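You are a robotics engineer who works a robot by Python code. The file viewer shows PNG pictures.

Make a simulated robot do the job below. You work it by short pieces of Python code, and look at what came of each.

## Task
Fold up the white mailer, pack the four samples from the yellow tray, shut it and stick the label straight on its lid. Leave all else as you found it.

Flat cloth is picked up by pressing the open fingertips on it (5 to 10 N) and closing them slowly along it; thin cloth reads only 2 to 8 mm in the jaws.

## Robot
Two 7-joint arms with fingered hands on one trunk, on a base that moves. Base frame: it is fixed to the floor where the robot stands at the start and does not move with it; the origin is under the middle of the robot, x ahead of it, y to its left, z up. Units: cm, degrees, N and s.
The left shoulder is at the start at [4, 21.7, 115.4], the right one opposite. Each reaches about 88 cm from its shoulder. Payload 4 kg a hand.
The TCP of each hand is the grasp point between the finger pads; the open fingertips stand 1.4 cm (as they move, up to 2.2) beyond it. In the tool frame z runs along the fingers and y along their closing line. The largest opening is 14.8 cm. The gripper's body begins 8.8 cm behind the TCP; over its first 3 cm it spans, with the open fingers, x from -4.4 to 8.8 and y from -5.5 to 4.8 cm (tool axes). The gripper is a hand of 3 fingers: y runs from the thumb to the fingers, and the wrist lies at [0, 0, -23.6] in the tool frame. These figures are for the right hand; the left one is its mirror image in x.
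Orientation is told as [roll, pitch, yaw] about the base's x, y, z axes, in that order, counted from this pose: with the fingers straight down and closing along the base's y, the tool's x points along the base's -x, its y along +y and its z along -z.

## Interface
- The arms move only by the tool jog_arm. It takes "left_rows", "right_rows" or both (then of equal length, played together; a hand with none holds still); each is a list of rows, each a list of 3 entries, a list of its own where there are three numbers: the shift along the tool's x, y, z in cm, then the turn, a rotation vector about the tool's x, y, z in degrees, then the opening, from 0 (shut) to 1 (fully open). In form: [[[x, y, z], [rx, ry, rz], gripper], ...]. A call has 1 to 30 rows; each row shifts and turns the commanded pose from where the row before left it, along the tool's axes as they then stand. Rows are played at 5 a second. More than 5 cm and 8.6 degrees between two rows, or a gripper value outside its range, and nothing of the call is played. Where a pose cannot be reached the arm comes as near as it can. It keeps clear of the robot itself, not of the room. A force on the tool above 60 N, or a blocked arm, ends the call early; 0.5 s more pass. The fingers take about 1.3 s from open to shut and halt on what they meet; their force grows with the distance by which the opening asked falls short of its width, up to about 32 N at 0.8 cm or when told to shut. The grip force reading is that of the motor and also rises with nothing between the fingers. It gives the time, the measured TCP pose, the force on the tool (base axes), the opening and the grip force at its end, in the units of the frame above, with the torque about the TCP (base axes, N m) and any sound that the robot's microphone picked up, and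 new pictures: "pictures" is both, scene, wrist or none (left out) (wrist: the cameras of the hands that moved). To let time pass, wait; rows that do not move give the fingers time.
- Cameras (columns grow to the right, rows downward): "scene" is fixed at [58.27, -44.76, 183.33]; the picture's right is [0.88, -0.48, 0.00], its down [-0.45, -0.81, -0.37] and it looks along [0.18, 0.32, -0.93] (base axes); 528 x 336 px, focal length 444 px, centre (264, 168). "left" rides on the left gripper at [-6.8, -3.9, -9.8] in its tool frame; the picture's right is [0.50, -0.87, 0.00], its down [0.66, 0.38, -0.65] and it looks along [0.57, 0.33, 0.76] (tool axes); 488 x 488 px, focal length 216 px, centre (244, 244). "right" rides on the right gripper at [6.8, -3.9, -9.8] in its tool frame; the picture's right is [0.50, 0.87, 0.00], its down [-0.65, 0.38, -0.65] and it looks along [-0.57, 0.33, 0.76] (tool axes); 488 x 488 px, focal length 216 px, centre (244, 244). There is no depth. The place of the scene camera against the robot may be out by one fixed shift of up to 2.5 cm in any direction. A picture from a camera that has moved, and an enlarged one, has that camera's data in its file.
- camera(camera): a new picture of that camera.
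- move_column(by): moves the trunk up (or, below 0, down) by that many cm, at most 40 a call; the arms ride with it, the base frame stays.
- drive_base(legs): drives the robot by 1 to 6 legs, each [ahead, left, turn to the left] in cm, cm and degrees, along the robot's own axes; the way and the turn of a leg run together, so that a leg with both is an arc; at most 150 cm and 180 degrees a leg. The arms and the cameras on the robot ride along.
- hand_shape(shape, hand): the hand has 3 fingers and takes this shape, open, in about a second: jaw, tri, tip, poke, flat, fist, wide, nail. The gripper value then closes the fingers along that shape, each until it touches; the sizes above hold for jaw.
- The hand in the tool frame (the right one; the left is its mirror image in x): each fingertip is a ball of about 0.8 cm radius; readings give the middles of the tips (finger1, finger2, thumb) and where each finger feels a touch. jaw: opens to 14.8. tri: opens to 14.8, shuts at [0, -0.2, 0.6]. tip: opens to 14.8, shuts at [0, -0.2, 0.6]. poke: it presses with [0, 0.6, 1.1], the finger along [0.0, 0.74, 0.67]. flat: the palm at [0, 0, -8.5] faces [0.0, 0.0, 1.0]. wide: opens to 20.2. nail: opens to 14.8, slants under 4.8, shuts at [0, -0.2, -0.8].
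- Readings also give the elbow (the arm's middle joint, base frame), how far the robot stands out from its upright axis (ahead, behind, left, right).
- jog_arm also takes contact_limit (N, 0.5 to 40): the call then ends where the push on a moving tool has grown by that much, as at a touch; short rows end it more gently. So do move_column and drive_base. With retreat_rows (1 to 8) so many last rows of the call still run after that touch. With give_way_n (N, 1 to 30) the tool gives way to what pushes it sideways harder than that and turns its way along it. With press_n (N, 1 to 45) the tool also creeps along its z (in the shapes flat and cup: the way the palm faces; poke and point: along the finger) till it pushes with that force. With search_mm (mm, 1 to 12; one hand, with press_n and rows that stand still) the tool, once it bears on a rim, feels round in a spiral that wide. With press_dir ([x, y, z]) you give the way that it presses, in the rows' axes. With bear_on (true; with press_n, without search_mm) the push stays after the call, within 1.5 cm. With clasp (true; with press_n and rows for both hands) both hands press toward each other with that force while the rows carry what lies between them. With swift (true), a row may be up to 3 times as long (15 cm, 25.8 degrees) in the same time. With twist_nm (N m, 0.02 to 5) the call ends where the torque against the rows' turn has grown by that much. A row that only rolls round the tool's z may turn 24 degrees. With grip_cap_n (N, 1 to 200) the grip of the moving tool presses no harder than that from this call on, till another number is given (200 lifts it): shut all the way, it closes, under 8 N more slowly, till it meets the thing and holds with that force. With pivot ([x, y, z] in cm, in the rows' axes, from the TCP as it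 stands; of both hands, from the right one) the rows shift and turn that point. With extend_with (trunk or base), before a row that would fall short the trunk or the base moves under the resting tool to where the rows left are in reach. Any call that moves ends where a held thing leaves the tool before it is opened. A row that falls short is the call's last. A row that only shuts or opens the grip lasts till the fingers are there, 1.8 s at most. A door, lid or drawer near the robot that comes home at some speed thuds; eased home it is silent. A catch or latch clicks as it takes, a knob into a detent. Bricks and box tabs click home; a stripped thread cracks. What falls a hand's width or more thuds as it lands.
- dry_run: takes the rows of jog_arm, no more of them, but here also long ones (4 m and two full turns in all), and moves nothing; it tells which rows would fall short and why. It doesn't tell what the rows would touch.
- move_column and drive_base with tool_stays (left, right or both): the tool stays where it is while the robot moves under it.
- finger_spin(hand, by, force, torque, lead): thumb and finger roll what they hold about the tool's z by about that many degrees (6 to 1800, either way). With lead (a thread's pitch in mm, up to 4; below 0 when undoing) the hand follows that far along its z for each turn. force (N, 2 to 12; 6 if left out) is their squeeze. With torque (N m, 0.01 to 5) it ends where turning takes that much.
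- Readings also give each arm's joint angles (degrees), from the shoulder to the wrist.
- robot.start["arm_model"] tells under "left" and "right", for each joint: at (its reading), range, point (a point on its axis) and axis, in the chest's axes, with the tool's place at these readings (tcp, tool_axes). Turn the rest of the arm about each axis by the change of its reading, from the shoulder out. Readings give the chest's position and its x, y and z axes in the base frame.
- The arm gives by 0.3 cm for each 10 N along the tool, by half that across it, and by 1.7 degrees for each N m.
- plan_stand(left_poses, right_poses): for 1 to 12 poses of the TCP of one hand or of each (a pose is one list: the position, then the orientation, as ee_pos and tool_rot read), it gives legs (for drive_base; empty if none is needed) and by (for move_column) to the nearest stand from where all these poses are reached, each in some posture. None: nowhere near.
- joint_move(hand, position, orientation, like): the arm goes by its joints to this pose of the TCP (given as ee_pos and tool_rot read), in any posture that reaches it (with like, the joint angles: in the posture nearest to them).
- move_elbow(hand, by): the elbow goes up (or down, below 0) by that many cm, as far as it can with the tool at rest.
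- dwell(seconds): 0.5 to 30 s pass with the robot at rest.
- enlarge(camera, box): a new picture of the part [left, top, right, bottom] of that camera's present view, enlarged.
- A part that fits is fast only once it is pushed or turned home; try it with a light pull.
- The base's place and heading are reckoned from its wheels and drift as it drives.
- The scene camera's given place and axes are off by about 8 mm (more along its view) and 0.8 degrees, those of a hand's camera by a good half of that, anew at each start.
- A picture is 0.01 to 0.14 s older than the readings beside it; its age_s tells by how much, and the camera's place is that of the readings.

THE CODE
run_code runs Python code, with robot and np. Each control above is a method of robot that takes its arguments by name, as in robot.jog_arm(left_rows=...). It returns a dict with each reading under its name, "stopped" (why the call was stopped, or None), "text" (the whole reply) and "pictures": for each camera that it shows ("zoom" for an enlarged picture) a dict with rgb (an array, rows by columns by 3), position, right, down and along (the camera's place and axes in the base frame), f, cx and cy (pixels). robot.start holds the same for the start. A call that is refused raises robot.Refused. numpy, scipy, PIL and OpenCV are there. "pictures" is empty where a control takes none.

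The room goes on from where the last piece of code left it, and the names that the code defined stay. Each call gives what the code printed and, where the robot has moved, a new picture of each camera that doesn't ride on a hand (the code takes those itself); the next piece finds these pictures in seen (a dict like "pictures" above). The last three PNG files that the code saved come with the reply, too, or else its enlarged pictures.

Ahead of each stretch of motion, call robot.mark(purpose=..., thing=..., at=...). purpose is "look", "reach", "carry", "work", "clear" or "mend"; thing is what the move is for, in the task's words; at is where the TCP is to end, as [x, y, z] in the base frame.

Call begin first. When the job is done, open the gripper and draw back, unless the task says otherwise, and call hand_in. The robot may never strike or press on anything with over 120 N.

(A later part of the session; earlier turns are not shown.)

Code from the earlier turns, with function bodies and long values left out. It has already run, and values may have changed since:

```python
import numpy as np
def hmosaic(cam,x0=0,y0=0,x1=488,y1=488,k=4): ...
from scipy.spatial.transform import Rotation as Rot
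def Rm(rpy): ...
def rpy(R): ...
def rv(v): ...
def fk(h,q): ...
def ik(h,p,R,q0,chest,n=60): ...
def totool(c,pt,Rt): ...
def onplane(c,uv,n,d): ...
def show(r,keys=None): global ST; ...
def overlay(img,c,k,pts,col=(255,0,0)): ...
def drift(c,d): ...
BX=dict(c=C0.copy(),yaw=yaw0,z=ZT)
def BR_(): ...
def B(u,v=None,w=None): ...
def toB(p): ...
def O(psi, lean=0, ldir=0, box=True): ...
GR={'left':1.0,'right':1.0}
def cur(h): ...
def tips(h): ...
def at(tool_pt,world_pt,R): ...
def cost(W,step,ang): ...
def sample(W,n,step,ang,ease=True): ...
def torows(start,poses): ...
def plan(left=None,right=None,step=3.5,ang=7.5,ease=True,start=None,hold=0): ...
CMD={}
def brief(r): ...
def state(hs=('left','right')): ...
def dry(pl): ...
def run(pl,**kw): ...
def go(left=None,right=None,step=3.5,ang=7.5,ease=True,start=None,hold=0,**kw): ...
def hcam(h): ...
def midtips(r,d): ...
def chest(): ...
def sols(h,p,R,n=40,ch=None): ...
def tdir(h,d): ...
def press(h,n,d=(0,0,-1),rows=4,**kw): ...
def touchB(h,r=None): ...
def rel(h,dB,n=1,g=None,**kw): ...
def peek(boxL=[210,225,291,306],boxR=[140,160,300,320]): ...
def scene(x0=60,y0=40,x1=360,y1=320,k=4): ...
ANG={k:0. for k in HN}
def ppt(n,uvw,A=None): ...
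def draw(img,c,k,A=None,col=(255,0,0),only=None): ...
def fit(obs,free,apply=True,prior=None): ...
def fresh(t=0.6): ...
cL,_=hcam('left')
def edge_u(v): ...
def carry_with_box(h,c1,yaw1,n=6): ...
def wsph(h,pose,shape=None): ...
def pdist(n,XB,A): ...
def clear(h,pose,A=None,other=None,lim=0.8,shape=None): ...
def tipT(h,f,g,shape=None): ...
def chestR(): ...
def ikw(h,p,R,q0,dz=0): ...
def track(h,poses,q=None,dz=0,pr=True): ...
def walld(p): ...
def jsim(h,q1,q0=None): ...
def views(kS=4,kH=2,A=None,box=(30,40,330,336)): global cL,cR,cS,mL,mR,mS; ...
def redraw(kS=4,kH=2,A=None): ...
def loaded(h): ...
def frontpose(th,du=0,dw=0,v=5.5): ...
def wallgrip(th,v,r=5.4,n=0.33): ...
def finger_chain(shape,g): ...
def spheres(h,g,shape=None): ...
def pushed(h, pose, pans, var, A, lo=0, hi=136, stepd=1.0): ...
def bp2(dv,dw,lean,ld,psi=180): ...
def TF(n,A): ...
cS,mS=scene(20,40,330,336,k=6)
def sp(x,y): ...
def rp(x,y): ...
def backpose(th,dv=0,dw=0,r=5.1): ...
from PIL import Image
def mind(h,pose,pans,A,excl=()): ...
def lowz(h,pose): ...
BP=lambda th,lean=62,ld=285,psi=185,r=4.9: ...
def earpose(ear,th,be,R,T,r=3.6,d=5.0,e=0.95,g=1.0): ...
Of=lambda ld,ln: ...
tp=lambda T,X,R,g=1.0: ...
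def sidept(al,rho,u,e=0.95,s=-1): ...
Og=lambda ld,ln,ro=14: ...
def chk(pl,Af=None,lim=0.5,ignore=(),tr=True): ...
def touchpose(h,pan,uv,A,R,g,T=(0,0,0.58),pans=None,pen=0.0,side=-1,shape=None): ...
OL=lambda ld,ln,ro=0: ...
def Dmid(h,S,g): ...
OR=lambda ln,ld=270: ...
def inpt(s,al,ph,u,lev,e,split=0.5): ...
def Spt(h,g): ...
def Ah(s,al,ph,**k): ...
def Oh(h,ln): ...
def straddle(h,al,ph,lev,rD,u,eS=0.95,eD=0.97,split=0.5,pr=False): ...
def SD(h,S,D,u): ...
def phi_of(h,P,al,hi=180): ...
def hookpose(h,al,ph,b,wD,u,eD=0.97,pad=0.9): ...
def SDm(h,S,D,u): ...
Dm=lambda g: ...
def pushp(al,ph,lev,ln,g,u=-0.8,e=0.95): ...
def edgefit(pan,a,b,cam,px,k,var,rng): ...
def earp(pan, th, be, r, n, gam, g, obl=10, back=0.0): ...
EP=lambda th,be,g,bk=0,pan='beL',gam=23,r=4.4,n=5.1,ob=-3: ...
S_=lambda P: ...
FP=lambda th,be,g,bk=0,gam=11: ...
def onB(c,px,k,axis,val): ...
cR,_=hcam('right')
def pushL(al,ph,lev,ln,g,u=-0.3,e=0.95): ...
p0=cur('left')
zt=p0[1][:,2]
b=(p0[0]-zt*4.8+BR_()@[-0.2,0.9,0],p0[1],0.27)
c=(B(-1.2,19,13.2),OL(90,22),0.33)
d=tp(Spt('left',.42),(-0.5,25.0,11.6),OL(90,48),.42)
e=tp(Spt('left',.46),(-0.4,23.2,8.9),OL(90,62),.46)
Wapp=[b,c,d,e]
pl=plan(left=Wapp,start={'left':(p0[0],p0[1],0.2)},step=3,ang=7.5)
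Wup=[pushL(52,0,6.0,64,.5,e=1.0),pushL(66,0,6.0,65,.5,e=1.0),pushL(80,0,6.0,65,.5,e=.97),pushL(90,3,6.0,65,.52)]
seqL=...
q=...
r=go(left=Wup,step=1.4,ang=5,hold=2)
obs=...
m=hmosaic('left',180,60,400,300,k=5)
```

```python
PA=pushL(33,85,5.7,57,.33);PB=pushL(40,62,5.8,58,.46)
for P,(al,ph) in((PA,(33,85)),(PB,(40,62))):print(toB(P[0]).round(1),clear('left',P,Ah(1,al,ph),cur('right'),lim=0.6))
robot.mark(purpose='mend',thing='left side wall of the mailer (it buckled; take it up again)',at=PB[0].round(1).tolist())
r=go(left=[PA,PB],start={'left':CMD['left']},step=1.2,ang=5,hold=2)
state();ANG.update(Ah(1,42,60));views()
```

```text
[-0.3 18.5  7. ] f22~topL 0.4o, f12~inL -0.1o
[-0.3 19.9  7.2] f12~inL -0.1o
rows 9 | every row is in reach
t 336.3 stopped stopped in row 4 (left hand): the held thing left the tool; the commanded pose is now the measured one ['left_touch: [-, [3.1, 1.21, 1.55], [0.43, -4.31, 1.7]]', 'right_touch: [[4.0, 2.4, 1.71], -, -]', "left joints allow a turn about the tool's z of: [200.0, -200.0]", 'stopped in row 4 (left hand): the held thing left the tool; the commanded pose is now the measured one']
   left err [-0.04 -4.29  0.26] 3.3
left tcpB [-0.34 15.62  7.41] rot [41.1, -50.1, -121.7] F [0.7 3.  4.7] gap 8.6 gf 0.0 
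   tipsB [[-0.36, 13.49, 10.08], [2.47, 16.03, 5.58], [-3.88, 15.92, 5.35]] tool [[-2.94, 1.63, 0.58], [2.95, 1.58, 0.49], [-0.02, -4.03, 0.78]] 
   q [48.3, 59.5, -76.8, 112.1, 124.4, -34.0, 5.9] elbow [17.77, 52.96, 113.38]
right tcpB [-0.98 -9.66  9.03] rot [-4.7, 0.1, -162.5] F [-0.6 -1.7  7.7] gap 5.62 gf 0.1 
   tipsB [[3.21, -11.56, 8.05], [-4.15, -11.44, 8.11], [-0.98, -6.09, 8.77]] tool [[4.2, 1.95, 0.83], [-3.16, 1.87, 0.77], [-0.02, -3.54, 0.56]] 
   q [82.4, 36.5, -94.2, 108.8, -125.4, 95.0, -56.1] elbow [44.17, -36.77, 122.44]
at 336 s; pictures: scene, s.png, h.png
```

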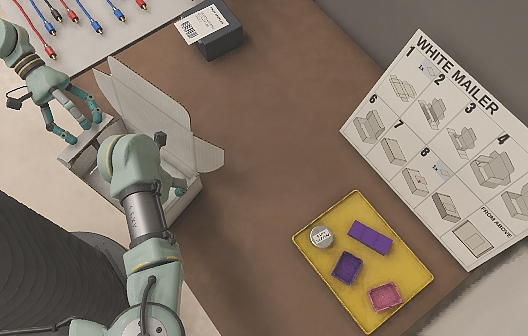

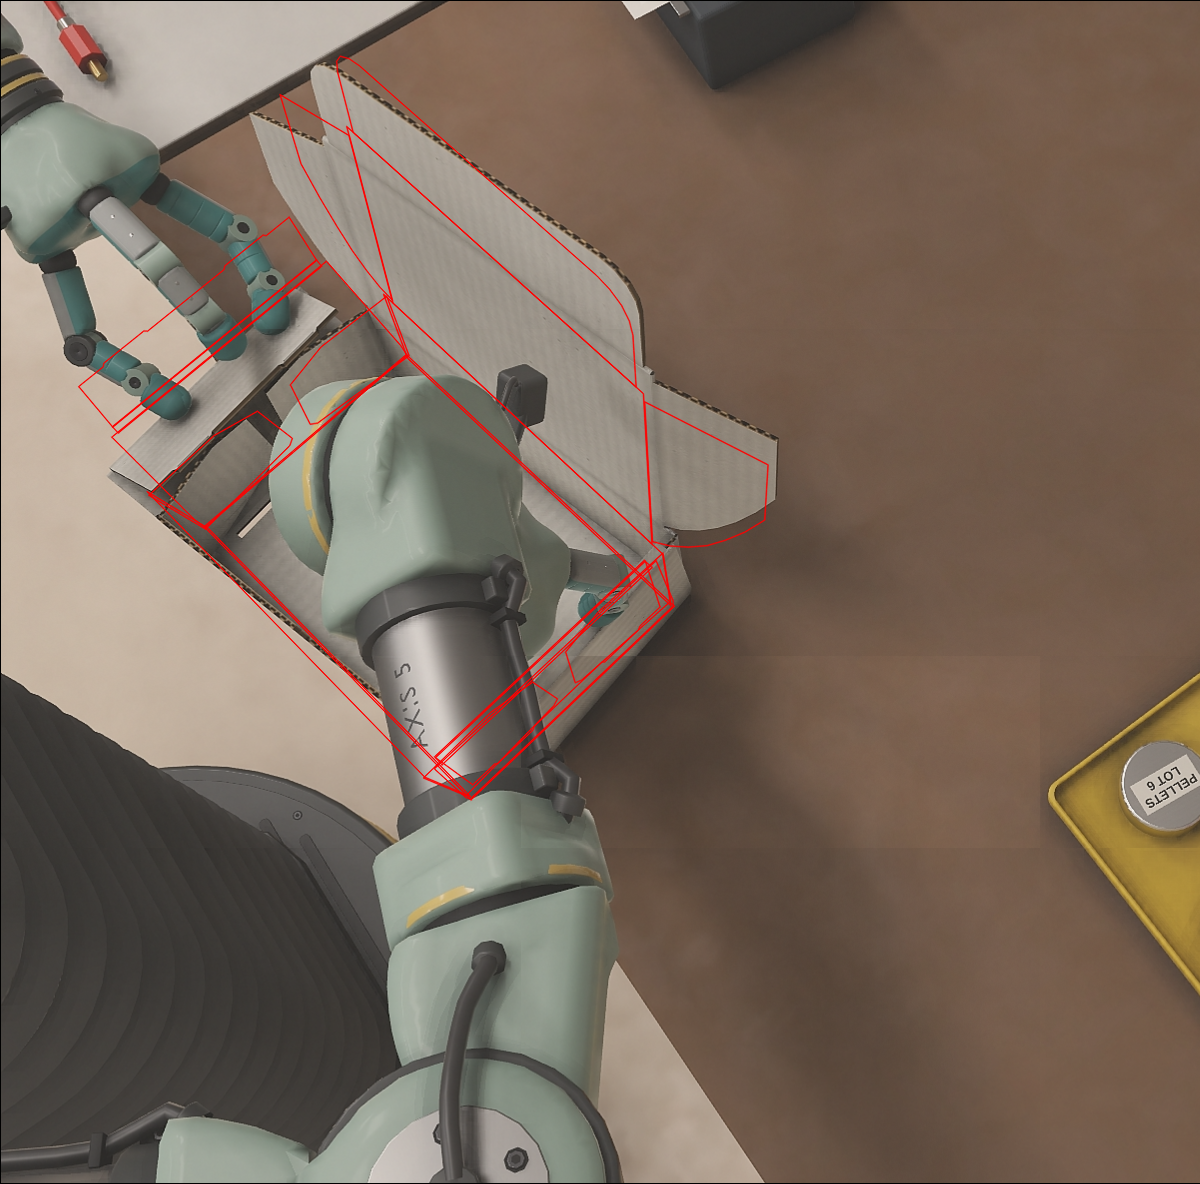

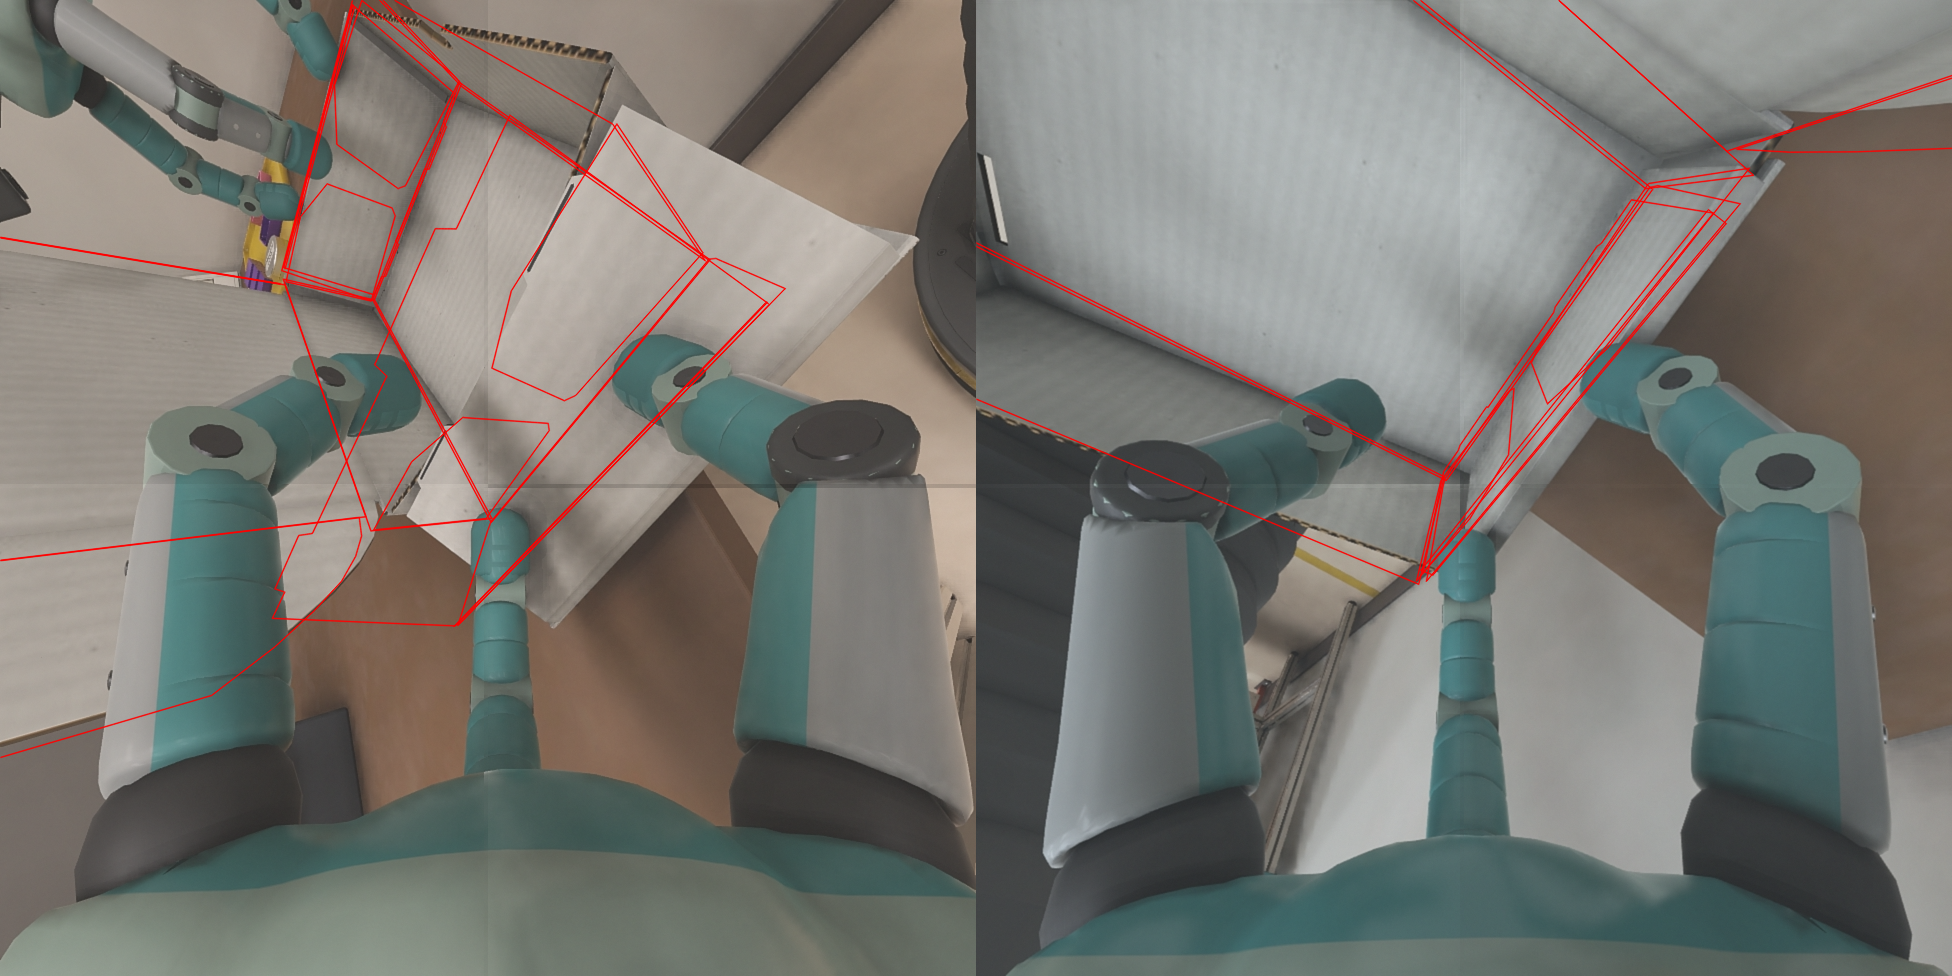

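```python
ANG.update(outL=28,topL=58,inL=55)
obs=[('base',(7.65,-11.7),cS,(691,590),4),('back',(14.64,-11.5),cS,(677,533),4),('lid',(29.57,-10.67),cS,(653,372),4),('wingL',(26.73,16.8),cS,(251,113),4),('front',(-14.64,11.5),cS,(158,515),4),
('outL',(-7.75,18.87),cS,(108,473),4),('outL',(7.75,18.87),cS,(300,289),4),('inL',(7.03,26.33),cS,(336,308),4),('inL',(-7.03,26.33),cS,(157,492),4),('wingR',(26.73,-16.8),cS,(778,438),4),
('outR',(7.75,-18.87),cR,(1780-976,162),2),('back',(14.64,-11.5),cR,(1790-976,124),2),('front',(-14.64,11.5),cL,(612,54),2),('inL',(-7.03,26.33),cL,(621,105),2),('inL',(7.03,26.33),cL,(407,517),2)]
fit(obs,['x','y','yaw','outL','topL','inL','front','back','lid'],prior={'topL':(58,10)})
state();print(edge_u(-11.7),edge_u(0),edge_u(11.7));redraw()
```

```text
{'x': np.float64(49.65), 'y': np.float64(0.62), 'yaw': np.float64(23.41), 'outL': np.float64(20.15), 'topL': np.float64(59.73), 'inL': np.float64(65.07), 'front': np.float64(85.12), 'back': np.float64(83.57), 'lid': np.float64(-3.27)} res cm [0.37 0.39 0.17 0.03 0.61 0.35 0.1  0.27 0.47 0.15 0.24 0.15 0.41 0.72
 0.16]
left tcpB [ 1.37 16.3   7.41] rot [41.1, -50.1, -121.7] F [1.  3.  4.7] gap 8.6 gf 0.0 
   tipsB [[1.15, 14.18, 10.08], [4.21, 16.44, 5.58], [-2.12, 16.95, 5.35]] tool [[-2.94, 1.63, 0.58], [2.95, 1.58, 0.49], [-0.02, -4.03, 0.78]] 
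   q [48.3, 59.5, -76.8, 112.1, 124.4, -34.0, 5.9] elbow [17.77, 52.96, 113.38]
right tcpB [-1.71 -8.8   9.03] rot [-4.7, 0.1, -162.5] F [-0.7 -1.7  7.7] gap 5.62 gf 0.1 
   tipsB [[2.28, -11.09, 8.05], [-5.04, -10.26, 8.11], [-1.36, -5.24, 8.77]] tool [[4.2, 1.95, 0.83], [-3.16, 1.87, 0.77], [-0.02, -3.54, 0.56]] 
   q [82.4, 36.5, -94.2, 108.8, -125.4, 95.0, -56.1] elbow [44.17, -36.77, 122.44]
-7.269893868603885 -4.030401372364409 -0.7909088761249248
at 336 s; pictures: s.png, h.png
```

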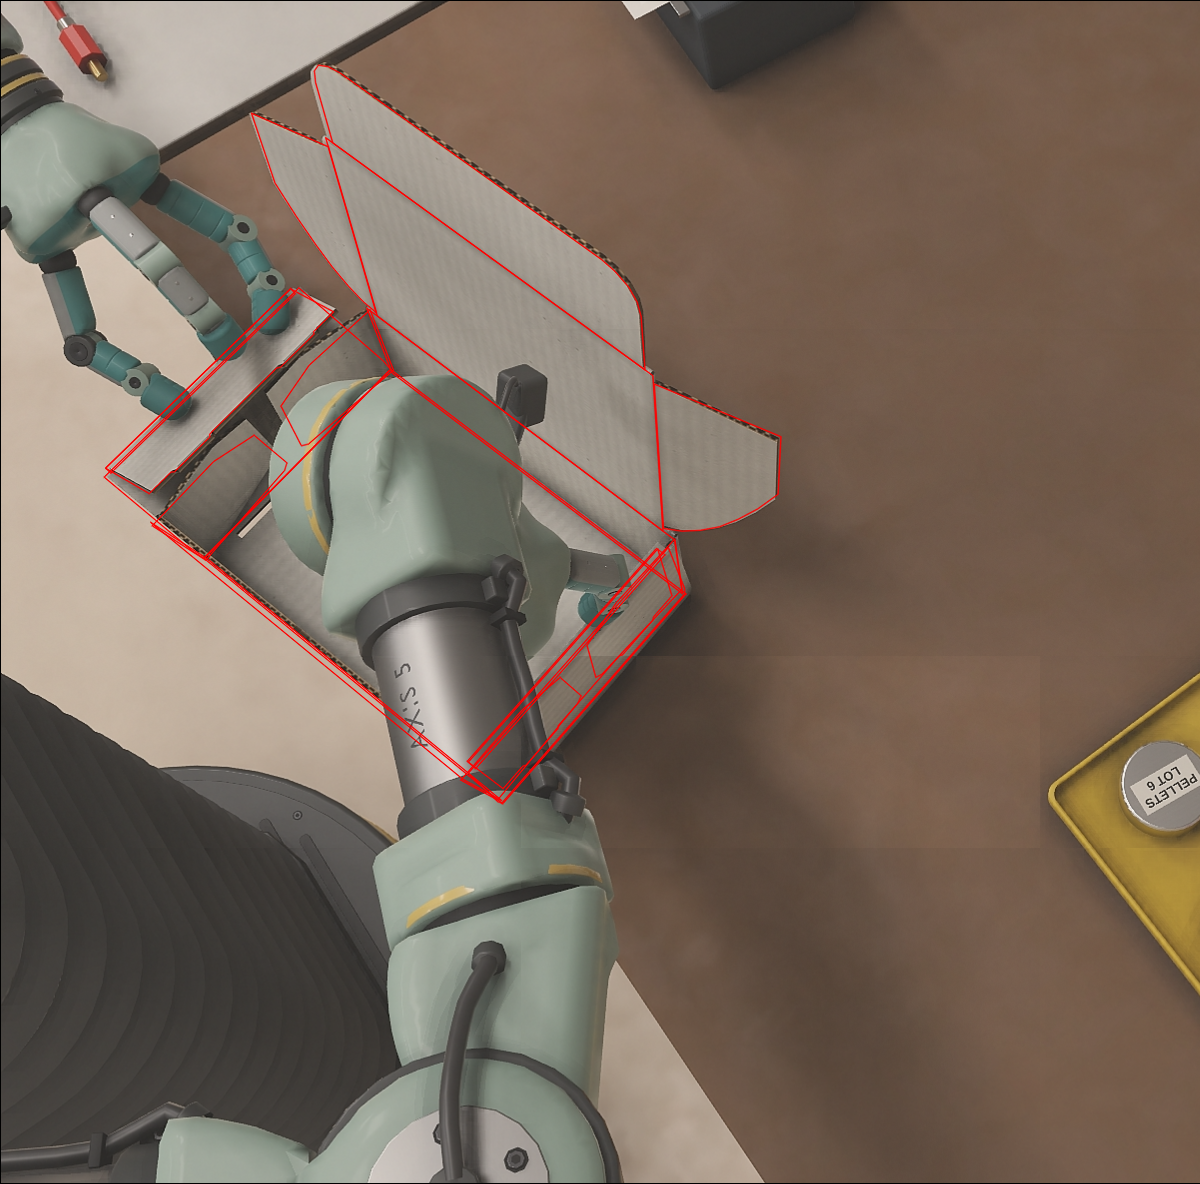

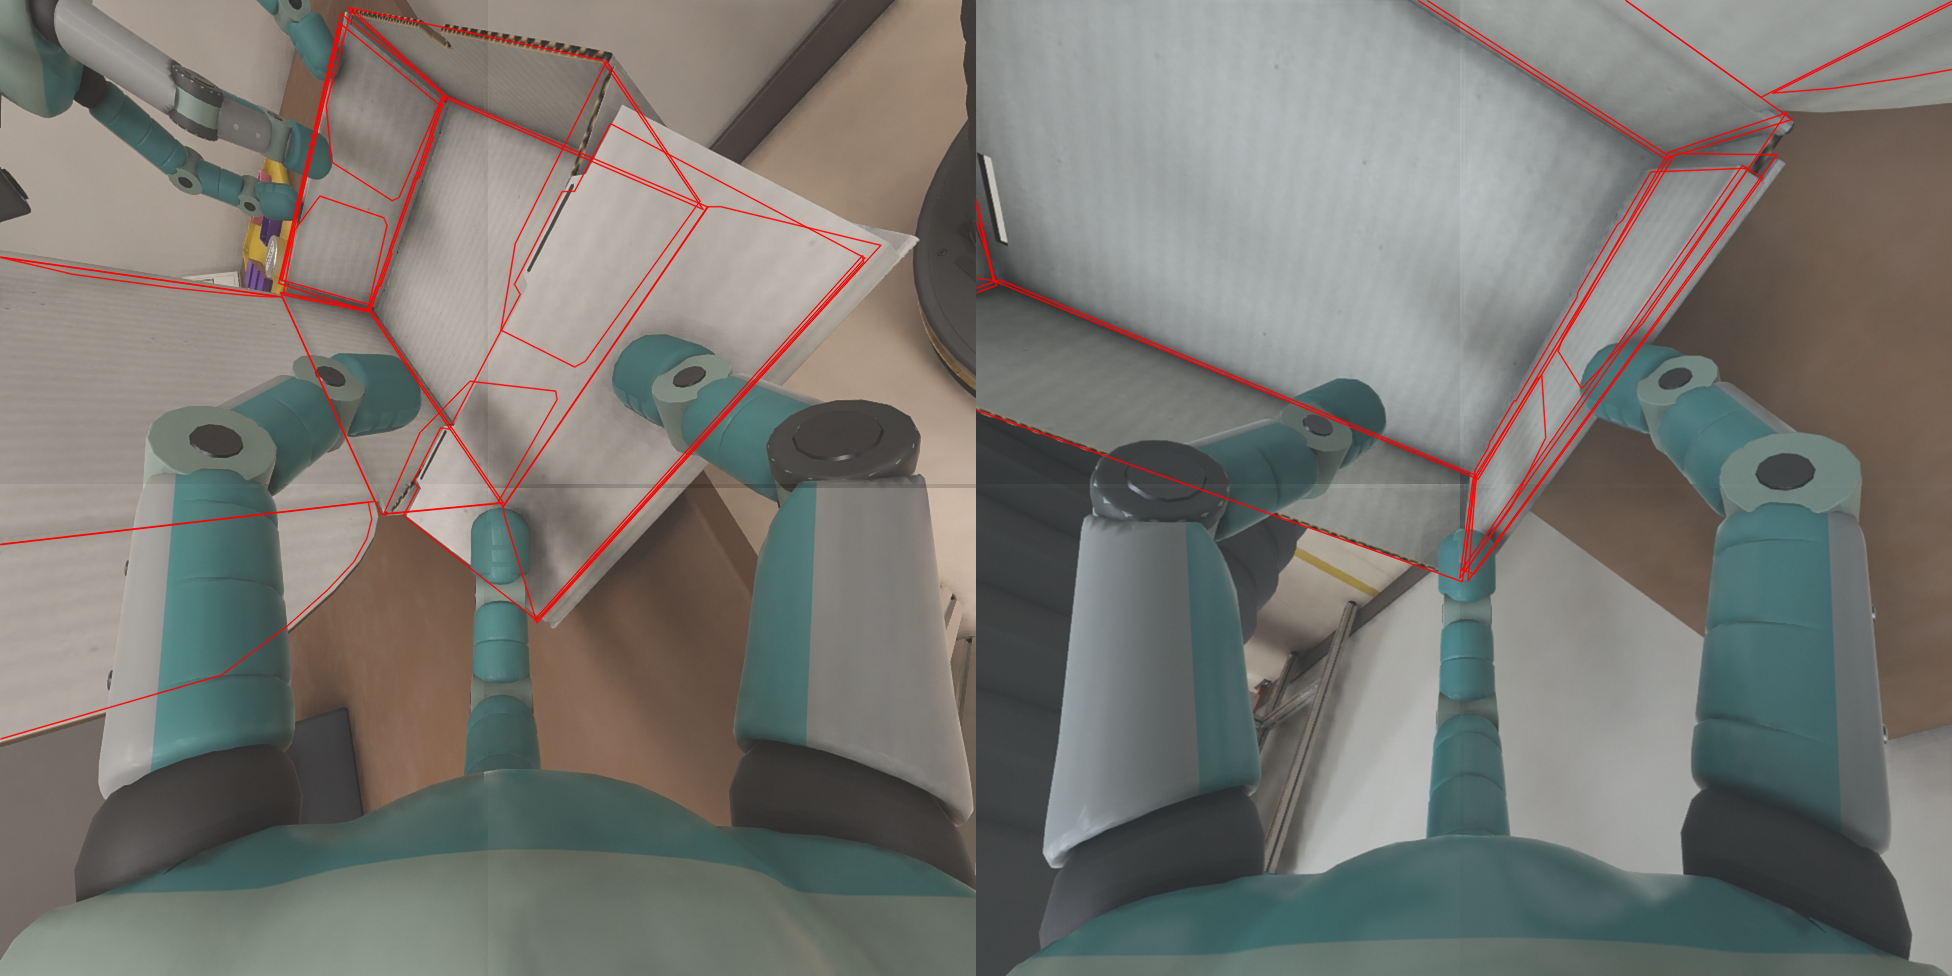

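```python
keepBX=dict(BX)
def holdR(w=0.82,u=-1.0,v=-5.6,g=0.48,ln=0): return (at(np.array([0,0,0.58]),B(u,v,w),OR(ln)),OR(ln),g)
print(clear('right',holdR(),None,cur('left'),lim=1.0))
for c_,yw in (((55.5,1.0),14),((56.5,0.0),10),((58,0),10)):
    BX.update(c=np.array(c_,float),yaw=yw);print('box',c_,yw,'edge',round(edge_u(11.7),1),round(edge_u(-11.7),1))
    track('right',[holdR()])
    track('left',[pushL(38,55,5.8,58,.46),pushL(65,70,5.6,56,.6),straddle('left',86,95,4.6,3.6,0),straddle('left',88,146,4.9,2.5,0),(B(0,11.7,1.9),OL(90,8),0),(B(0,9.4,8.7),OL(90,6),0)])
BX.update(keepBX)
```

```text
f12~base -0.1i, f20~front 0.9i, cam~lid 1.0i, f12~table 0.1
box (55.5, 1.0) 14 edge -8.5 -11.0
[  77   25  -98   90 -130   92  -56] err 0.0 elbow [ 46 -30 118] wall 31
[ 52  55 -73  94 140 -53  -2] err 0.0 elbow [ 21  52 113] wall 116
[ 57  50 -78  97 129 -47   9] err 0.0 elbow [ 24  50 113] wall 113
[ 68  42 -91  98 111 -46  31] err 0.0 elbow [ 29  47 116] wall 110
[  80   32 -103   98  102  -60   57] err 0.0 elbow [ 35  42 120] wall 104
[  85   23 -110   93  105  -71   68] err 0.0 elbow [ 38  38 122] wall 99
[  93   20 -110   95  114  -77   72] err 0.0 elbow [ 39  36 127] wall 97
box (56.5, 0.0) 10 edge -10.2 -11.0
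[  76   26  -97   89 -130   92  -54] err 0.0 elbow [ 46 -31 118] wall 31
[ 55  50 -73  85 144 -62  -3] err 0.0 elbow [ 24  50 112] wall 113
[ 59  45 -77  89 134 -54   5] err 0.0 elbow [ 27  48 113] wall 111
[ 68  39 -89  91 119 -52  24] err 0.0 elbow [ 31  45 115] wall 108
[  80   29 -103   92  108  -61   49] err 0.0 elbow [ 36  41 120] wall 103
[  85   20 -110   88  108  -71   60] err 0.0 elbow [ 39  36 122] wall 97
[  93   17 -110   89  117  -77   65] err 0.0 elbow [ 40  34 127] wall 95
box (58, 0) 10 edge -11.7 -12.5
[  77   25  -97   85 -128   91  -57] err 0.0 elbow [ 46 -30 118] wall 31
[ 56  48 -73  81 145 -64  -4] err 0.0 elbow [ 25  49 112] wall 112
[ 59  43 -77  85 136 -56   4] err 0.0 elbow [ 28  47 112] wall 110
[ 69  37 -88  87 121 -53  22] err 0.0 elbow [ 32  44 115] wall 107
[  80   28 -102   87  110  -62   45] err 0.0 elbow [ 37  40 120] wall 102
[  85   19 -110   83  110  -71   57] err 0.0 elbow [ 39  35 122] wall 97
[  92   16 -110   85  118  -78   62] err 0.0 elbow [ 40  33 127] wall 95
at 336 s; pictures: none, as the robot has not moved
```

```python
p0=cur('left');zt=p0[1][:,2]
L1=(p0[0]-zt*3.5+BR_()@[0,0.5,1.0],p0[1],0.36);L2=(B(0,24.5,9.0),OL(90,57),0.46)
robot.mark(purpose='mend',thing='left side wall of the mailer (let it spring back)',at=L2[0].round(1).tolist())
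r=go(left=[L1,L2],step=2.2,ang=6);print(r['stopped'])
if r['stopped']: r=go(left=[L2],step=2.2,ang=6)
assert not r['stopped']
state();ANG.update(Ah(1,35,60));views()
```

```text
rows 6 | every row is in reach
t 339.3 stopped None ["left joints allow a turn about the tool's z of: [190.0, -210.0]"]
   left err [-0.28 -0.29  0.17] 0.3
None
left tcpB [-0.28 24.21  9.17] rot [37.9, -46.8, -113.5] F [ 1.1  0.6 -0.2] gap 6.78 gf 0.0 
   tipsB [[-0.22, 21.41, 12.4], [3.25, 24.79, 7.17], [-3.93, 24.84, 7.07]] tool [[-3.63, 2.17, 0.61], [3.5, 2.06, 0.6], [0.0, -4.21, 0.61]] 
   q [45.0, 73.9, -75.6, 121.9, 121.1, -29.6, 7.3] elbow [10.87, 56.48, 118.17]
right tcpB [-1.69 -8.64  8.67] rot [-5.2, -0.2, -162.3] F [-0.4  1.1  1. ] gap 5.29 gf 0.1 
   tipsB [[1.02, -10.53, 7.99], [-4.87, -9.97, 7.87], [-1.35, -5.08, 8.44]] tool [[2.88, 1.66, 0.53], [-3.03, 1.7, 0.66], [-0.02, -3.54, 0.56]] 
   q [81.9, 36.7, -94.1, 108.6, -125.1, 94.6, -56.4] elbow [43.87, -36.77, 122.15]
at 339 s; pictures: scene, s.png, h.png
```

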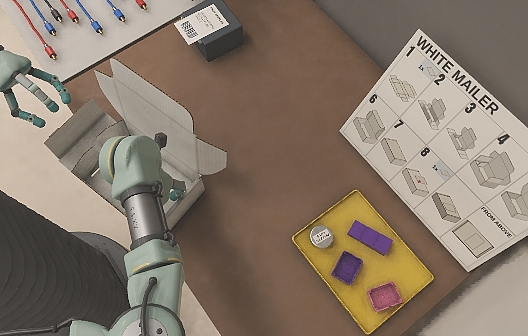

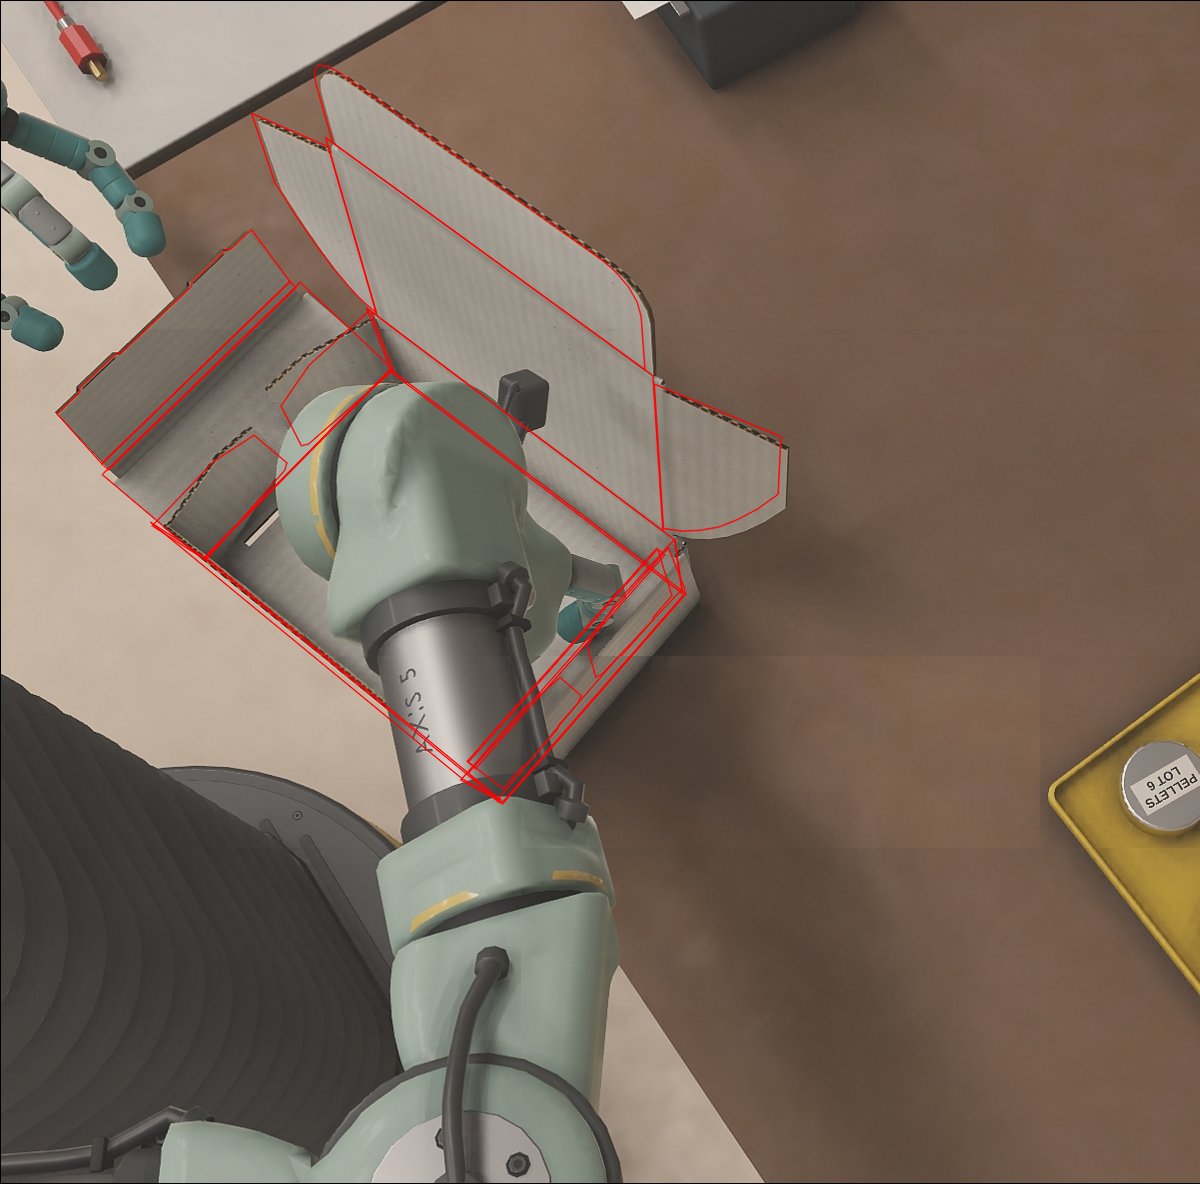

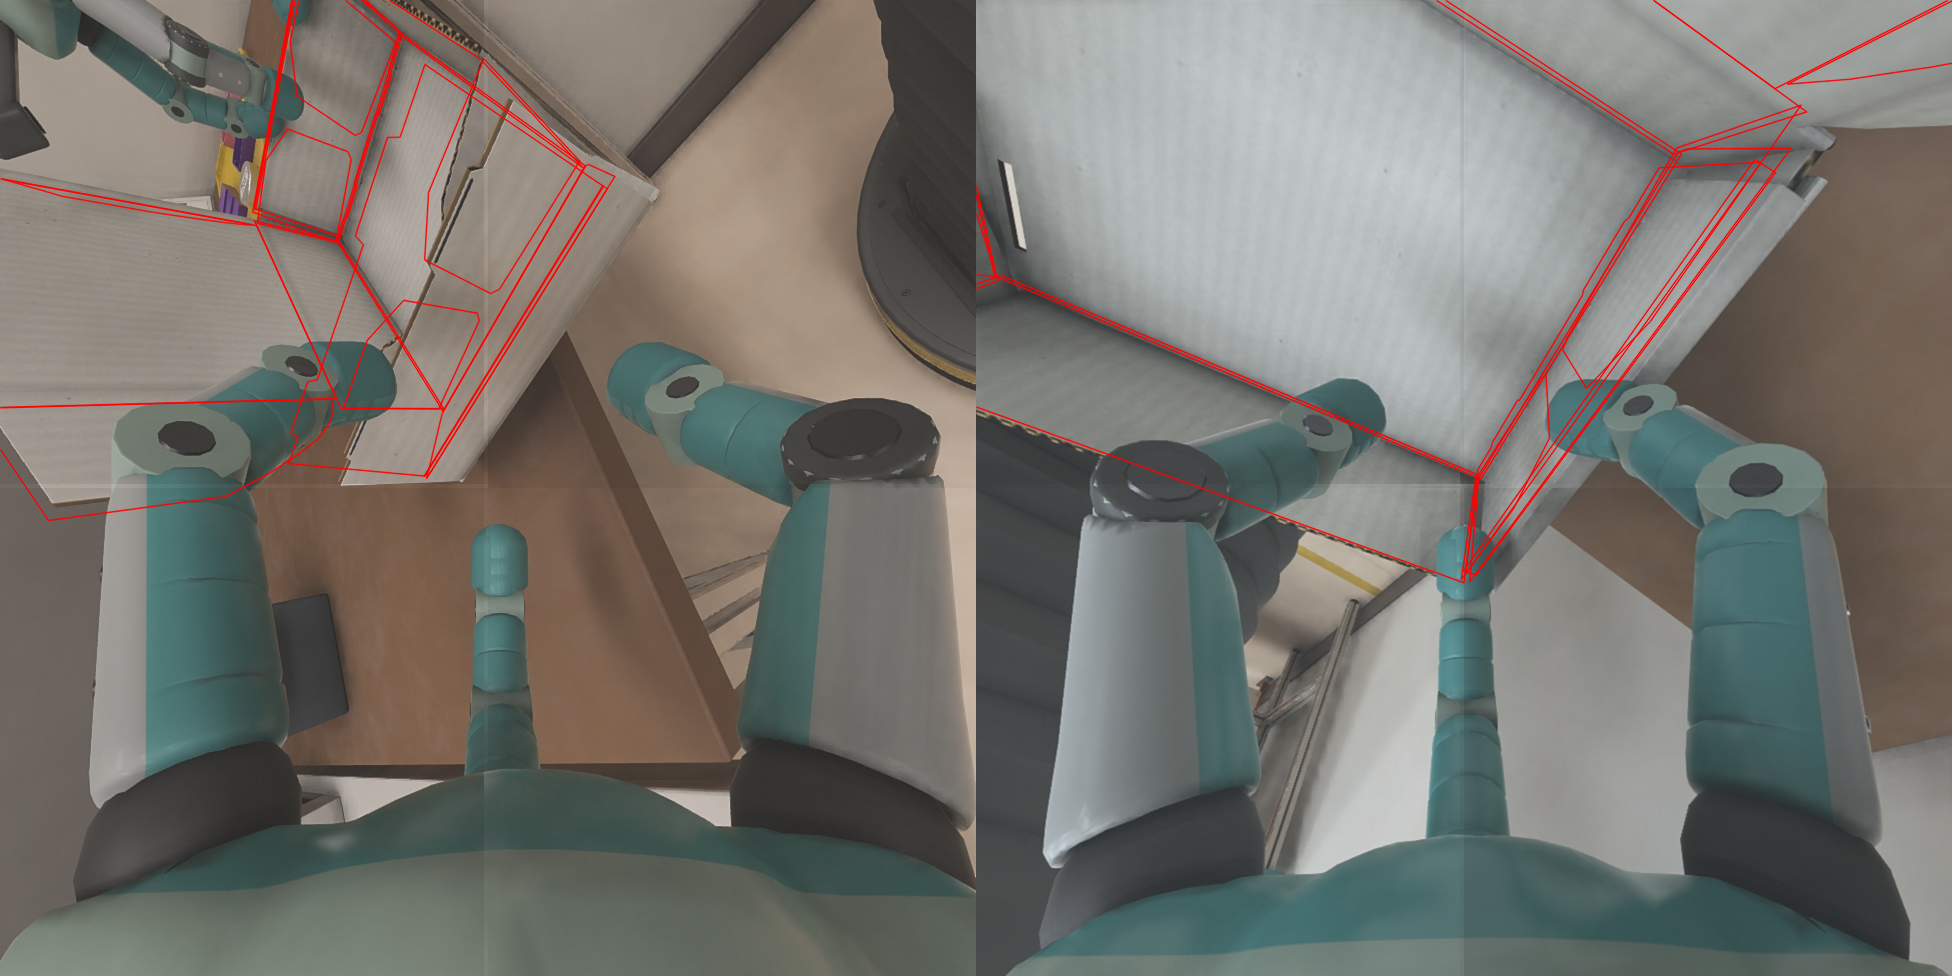

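```python
obs=[('base',(7.65,-11.7),cS,(700,598),4),('back',(14.64,-11.5),cS,(686,540),4),('lid',(29.57,-10.67),cS,(665,381),4),('wingL',(26.73,16.8),cS,(259,121),4),('front',(-14.64,11.5),cS,(165,526),4),
('outL',(7.75,18.87),cS,(305,294),4),('inL',(7.03,26.33),cS,(250,230),4),('inL',(-7.03,26.33),cS,(57,412),4),('wingR',(26.73,-16.8),cS,(789,448),4),
('outR',(7.75,-18.87),cR,(1822-976,181),2),('back',(14.64,-11.5),cR,(1834-976,141),2),('front',(-14.64,11.5),cL,(486,59),2),('inL',(-7.03,26.33),cL,(512,100),2),('inL',(7.03,26.33),cL,(341,485),2),('outL',(-7.75,18.87),cL,(657,193),2),('outL',(7.75,18.87),cL,(462,483),2)]
ANG.update(outL=30,topL=27,inL=27)
fit(obs,['x','y','yaw','outL','topL','inL','front','back','lid'],prior={'topL':(27,5)})
ANG.update(feL=76,beL=76)
H1=holdR(7.6,g=0.42);H2=holdR(1.3);H3=holdR(0.45)
pl=plan(right=[H1,H2],step=2.2,ang=6);chk(pl,lim=0.3,ignore=('base','table'))
robot.mark(purpose='reach',thing='floor of the mailer (hold it)',at=holdR()[0].round(1).tolist())
r=go(right=[H1,H2],step=2.2,ang=6);assert not r['stopped']
r=go(right=[H3],step=0.4,hold=1);state(('right',))
```

```text
{'x': np.float64(49.79), 'y': np.float64(-0.04), 'yaw': np.float64(23.54), 'outL': np.float64(18.69), 'topL': np.float64(34.14), 'inL': np.float64(34.41), 'front': np.float64(87.09), 'back': np.float64(83.05), 'lid': np.float64(-2.84)} res cm [0.43 0.42 0.15 0.01 0.29 0.17 0.51 0.38 0.2  0.48 0.34 0.84 0.59 0.11
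 0.43 0.38]
{'right': array([  77,   28, -100,  103, -132,   92,  -57])}
rows 6 | every row is in reach
t 341.5 stopped None ["right joints allow a turn about the tool's z of: [250.0, -130.0]"]
   right err [-0.01 -0.   -0.02] 0.3
rows 5 | every row is in reach
t 342.6 stopped None ['right_touch: [[3.9, 2.09, 1.53], [-3.87, 2.16, 1.52], -]', "right joints allow a turn about the tool's z of: [250.0, -130.0]"]
   right err [-0.25 -0.14  0.47] 0.3
right tcpB [-1.25 -5.74  1.5 ] rot [0.1, -0.1, -156.2] F [-0.4 -0.2  8. ] gap 7.07 gf 0.0 
   tipsB [[2.5, -7.89, 0.91], [-5.12, -7.88, 0.95], [-1.33, -1.37, 0.91]] tool [[3.74, 2.17, 0.59], [-3.88, 2.12, 0.56], [-0.06, -4.37, 0.59]] 
   q [77.0, 28.9, -100.6, 103.2, -132.6, 91.3, -56.2] elbow [45.29, -32.6, 118.83]
at 343 s; pictures: scene
```

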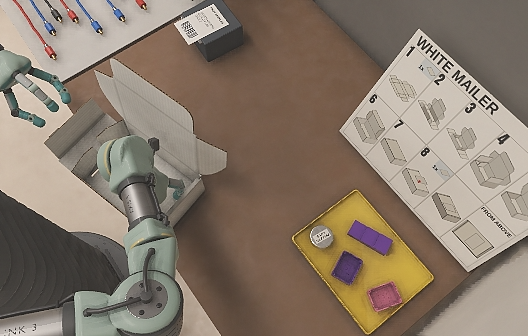

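```python
c1,y1=(58.0,0.3),9.0
pR=CMD['right'];c0=np.array([*BX['c'],0]);y0=BX['yaw']
def carried(P,t):
    Q=rv([0,0,(y1-y0)*t]);return (Q@(P[0]-c0)+c0+(np.array([*c1,0])-c0)*t,Q@P[1],P[2])
pL=cur('left');pL2=tp(Spt('left',.44),(-0.3,22.2,9.3),OL(90,66),.44)
mix=lambda P,Q,t:(P[0]*(1-t)+Q[0]*t,Rot.from_matrix([P[1],Q[1]]).mean([1-t+1e-9,t+1e-9]).as_matrix(),P[2]*(1-t)+Q[2]*t)
n=12;ts=[0.5-0.5*np.cos(np.pi*(i+1)/n) for i in range(n)]
pl={'right':(pR,[carried(pR,t) for t in ts]),'left':(pL,[carried(mix(pL,pL2,t),t) for t in ts])}
assert dry(pl)
robot.mark(purpose='carry',thing='mailer (slide it fully onto the table)',at=pl['right'][1][-1][0].round(1).tolist())
r=run(pl);assert not r['stopped']
BX.update(c=np.array(c1),yaw=y1)
state();views(box=(60,20,360,316))
```

```text
rows 12 | every row is in reach
t 345.6 stopped None ['right_touch: [[3.94, 1.98, 1.51], [-3.8, 1.94, 1.49], [-0.21, -4.76, 1.44]]', "left joints allow a turn about the tool's z of: [210.0, -190.0]", "right joints allow a turn about the tool's z of: [250.0, -120.0]"]
   right err [-0.28 -0.03  0.36] 0.8
   left err [ 0.05  0.15 -0.  ] 0.4
left tcpB [-0.29 24.52  5.88] rot [48.4, -52.0, -135.7] F [-1.  -1.2 -0.5] gap 6.59 gf 0.1 
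   tipsB [[-0.32, 22.31, 9.28], [3.24, 24.7, 3.76], [-3.79, 24.74, 3.78]] tool [[-3.48, 1.98, 0.63], [3.51, 2.04, 0.72], [-0.02, -4.04, 0.64]] 
   q [45.6, 45.1, -56.5, 69.8, 153.0, -79.4, -9.9] elbow [23.01, 47.59, 108.87]
right tcpB [-1.27 -5.7   1.39] rot [0.7, 0.3, -170.9] F [-2.9  1.1  9.3] gap 7.11 gf 0.0 
   tipsB [[2.48, -7.87, 0.85], [-5.04, -7.78, 0.83], [-1.33, -1.34, 0.75]] tool [[3.74, 2.17, 0.59], [-3.78, 2.06, 0.57], [-0.06, -4.37, 0.59]] 
   q [77.0, 25.1, -97.7, 86.8, -129.1, 91.4, -54.9] elbow [45.63, -30.01, 118.65]
at 346 s; pictures: scene, s.png, h.png
```

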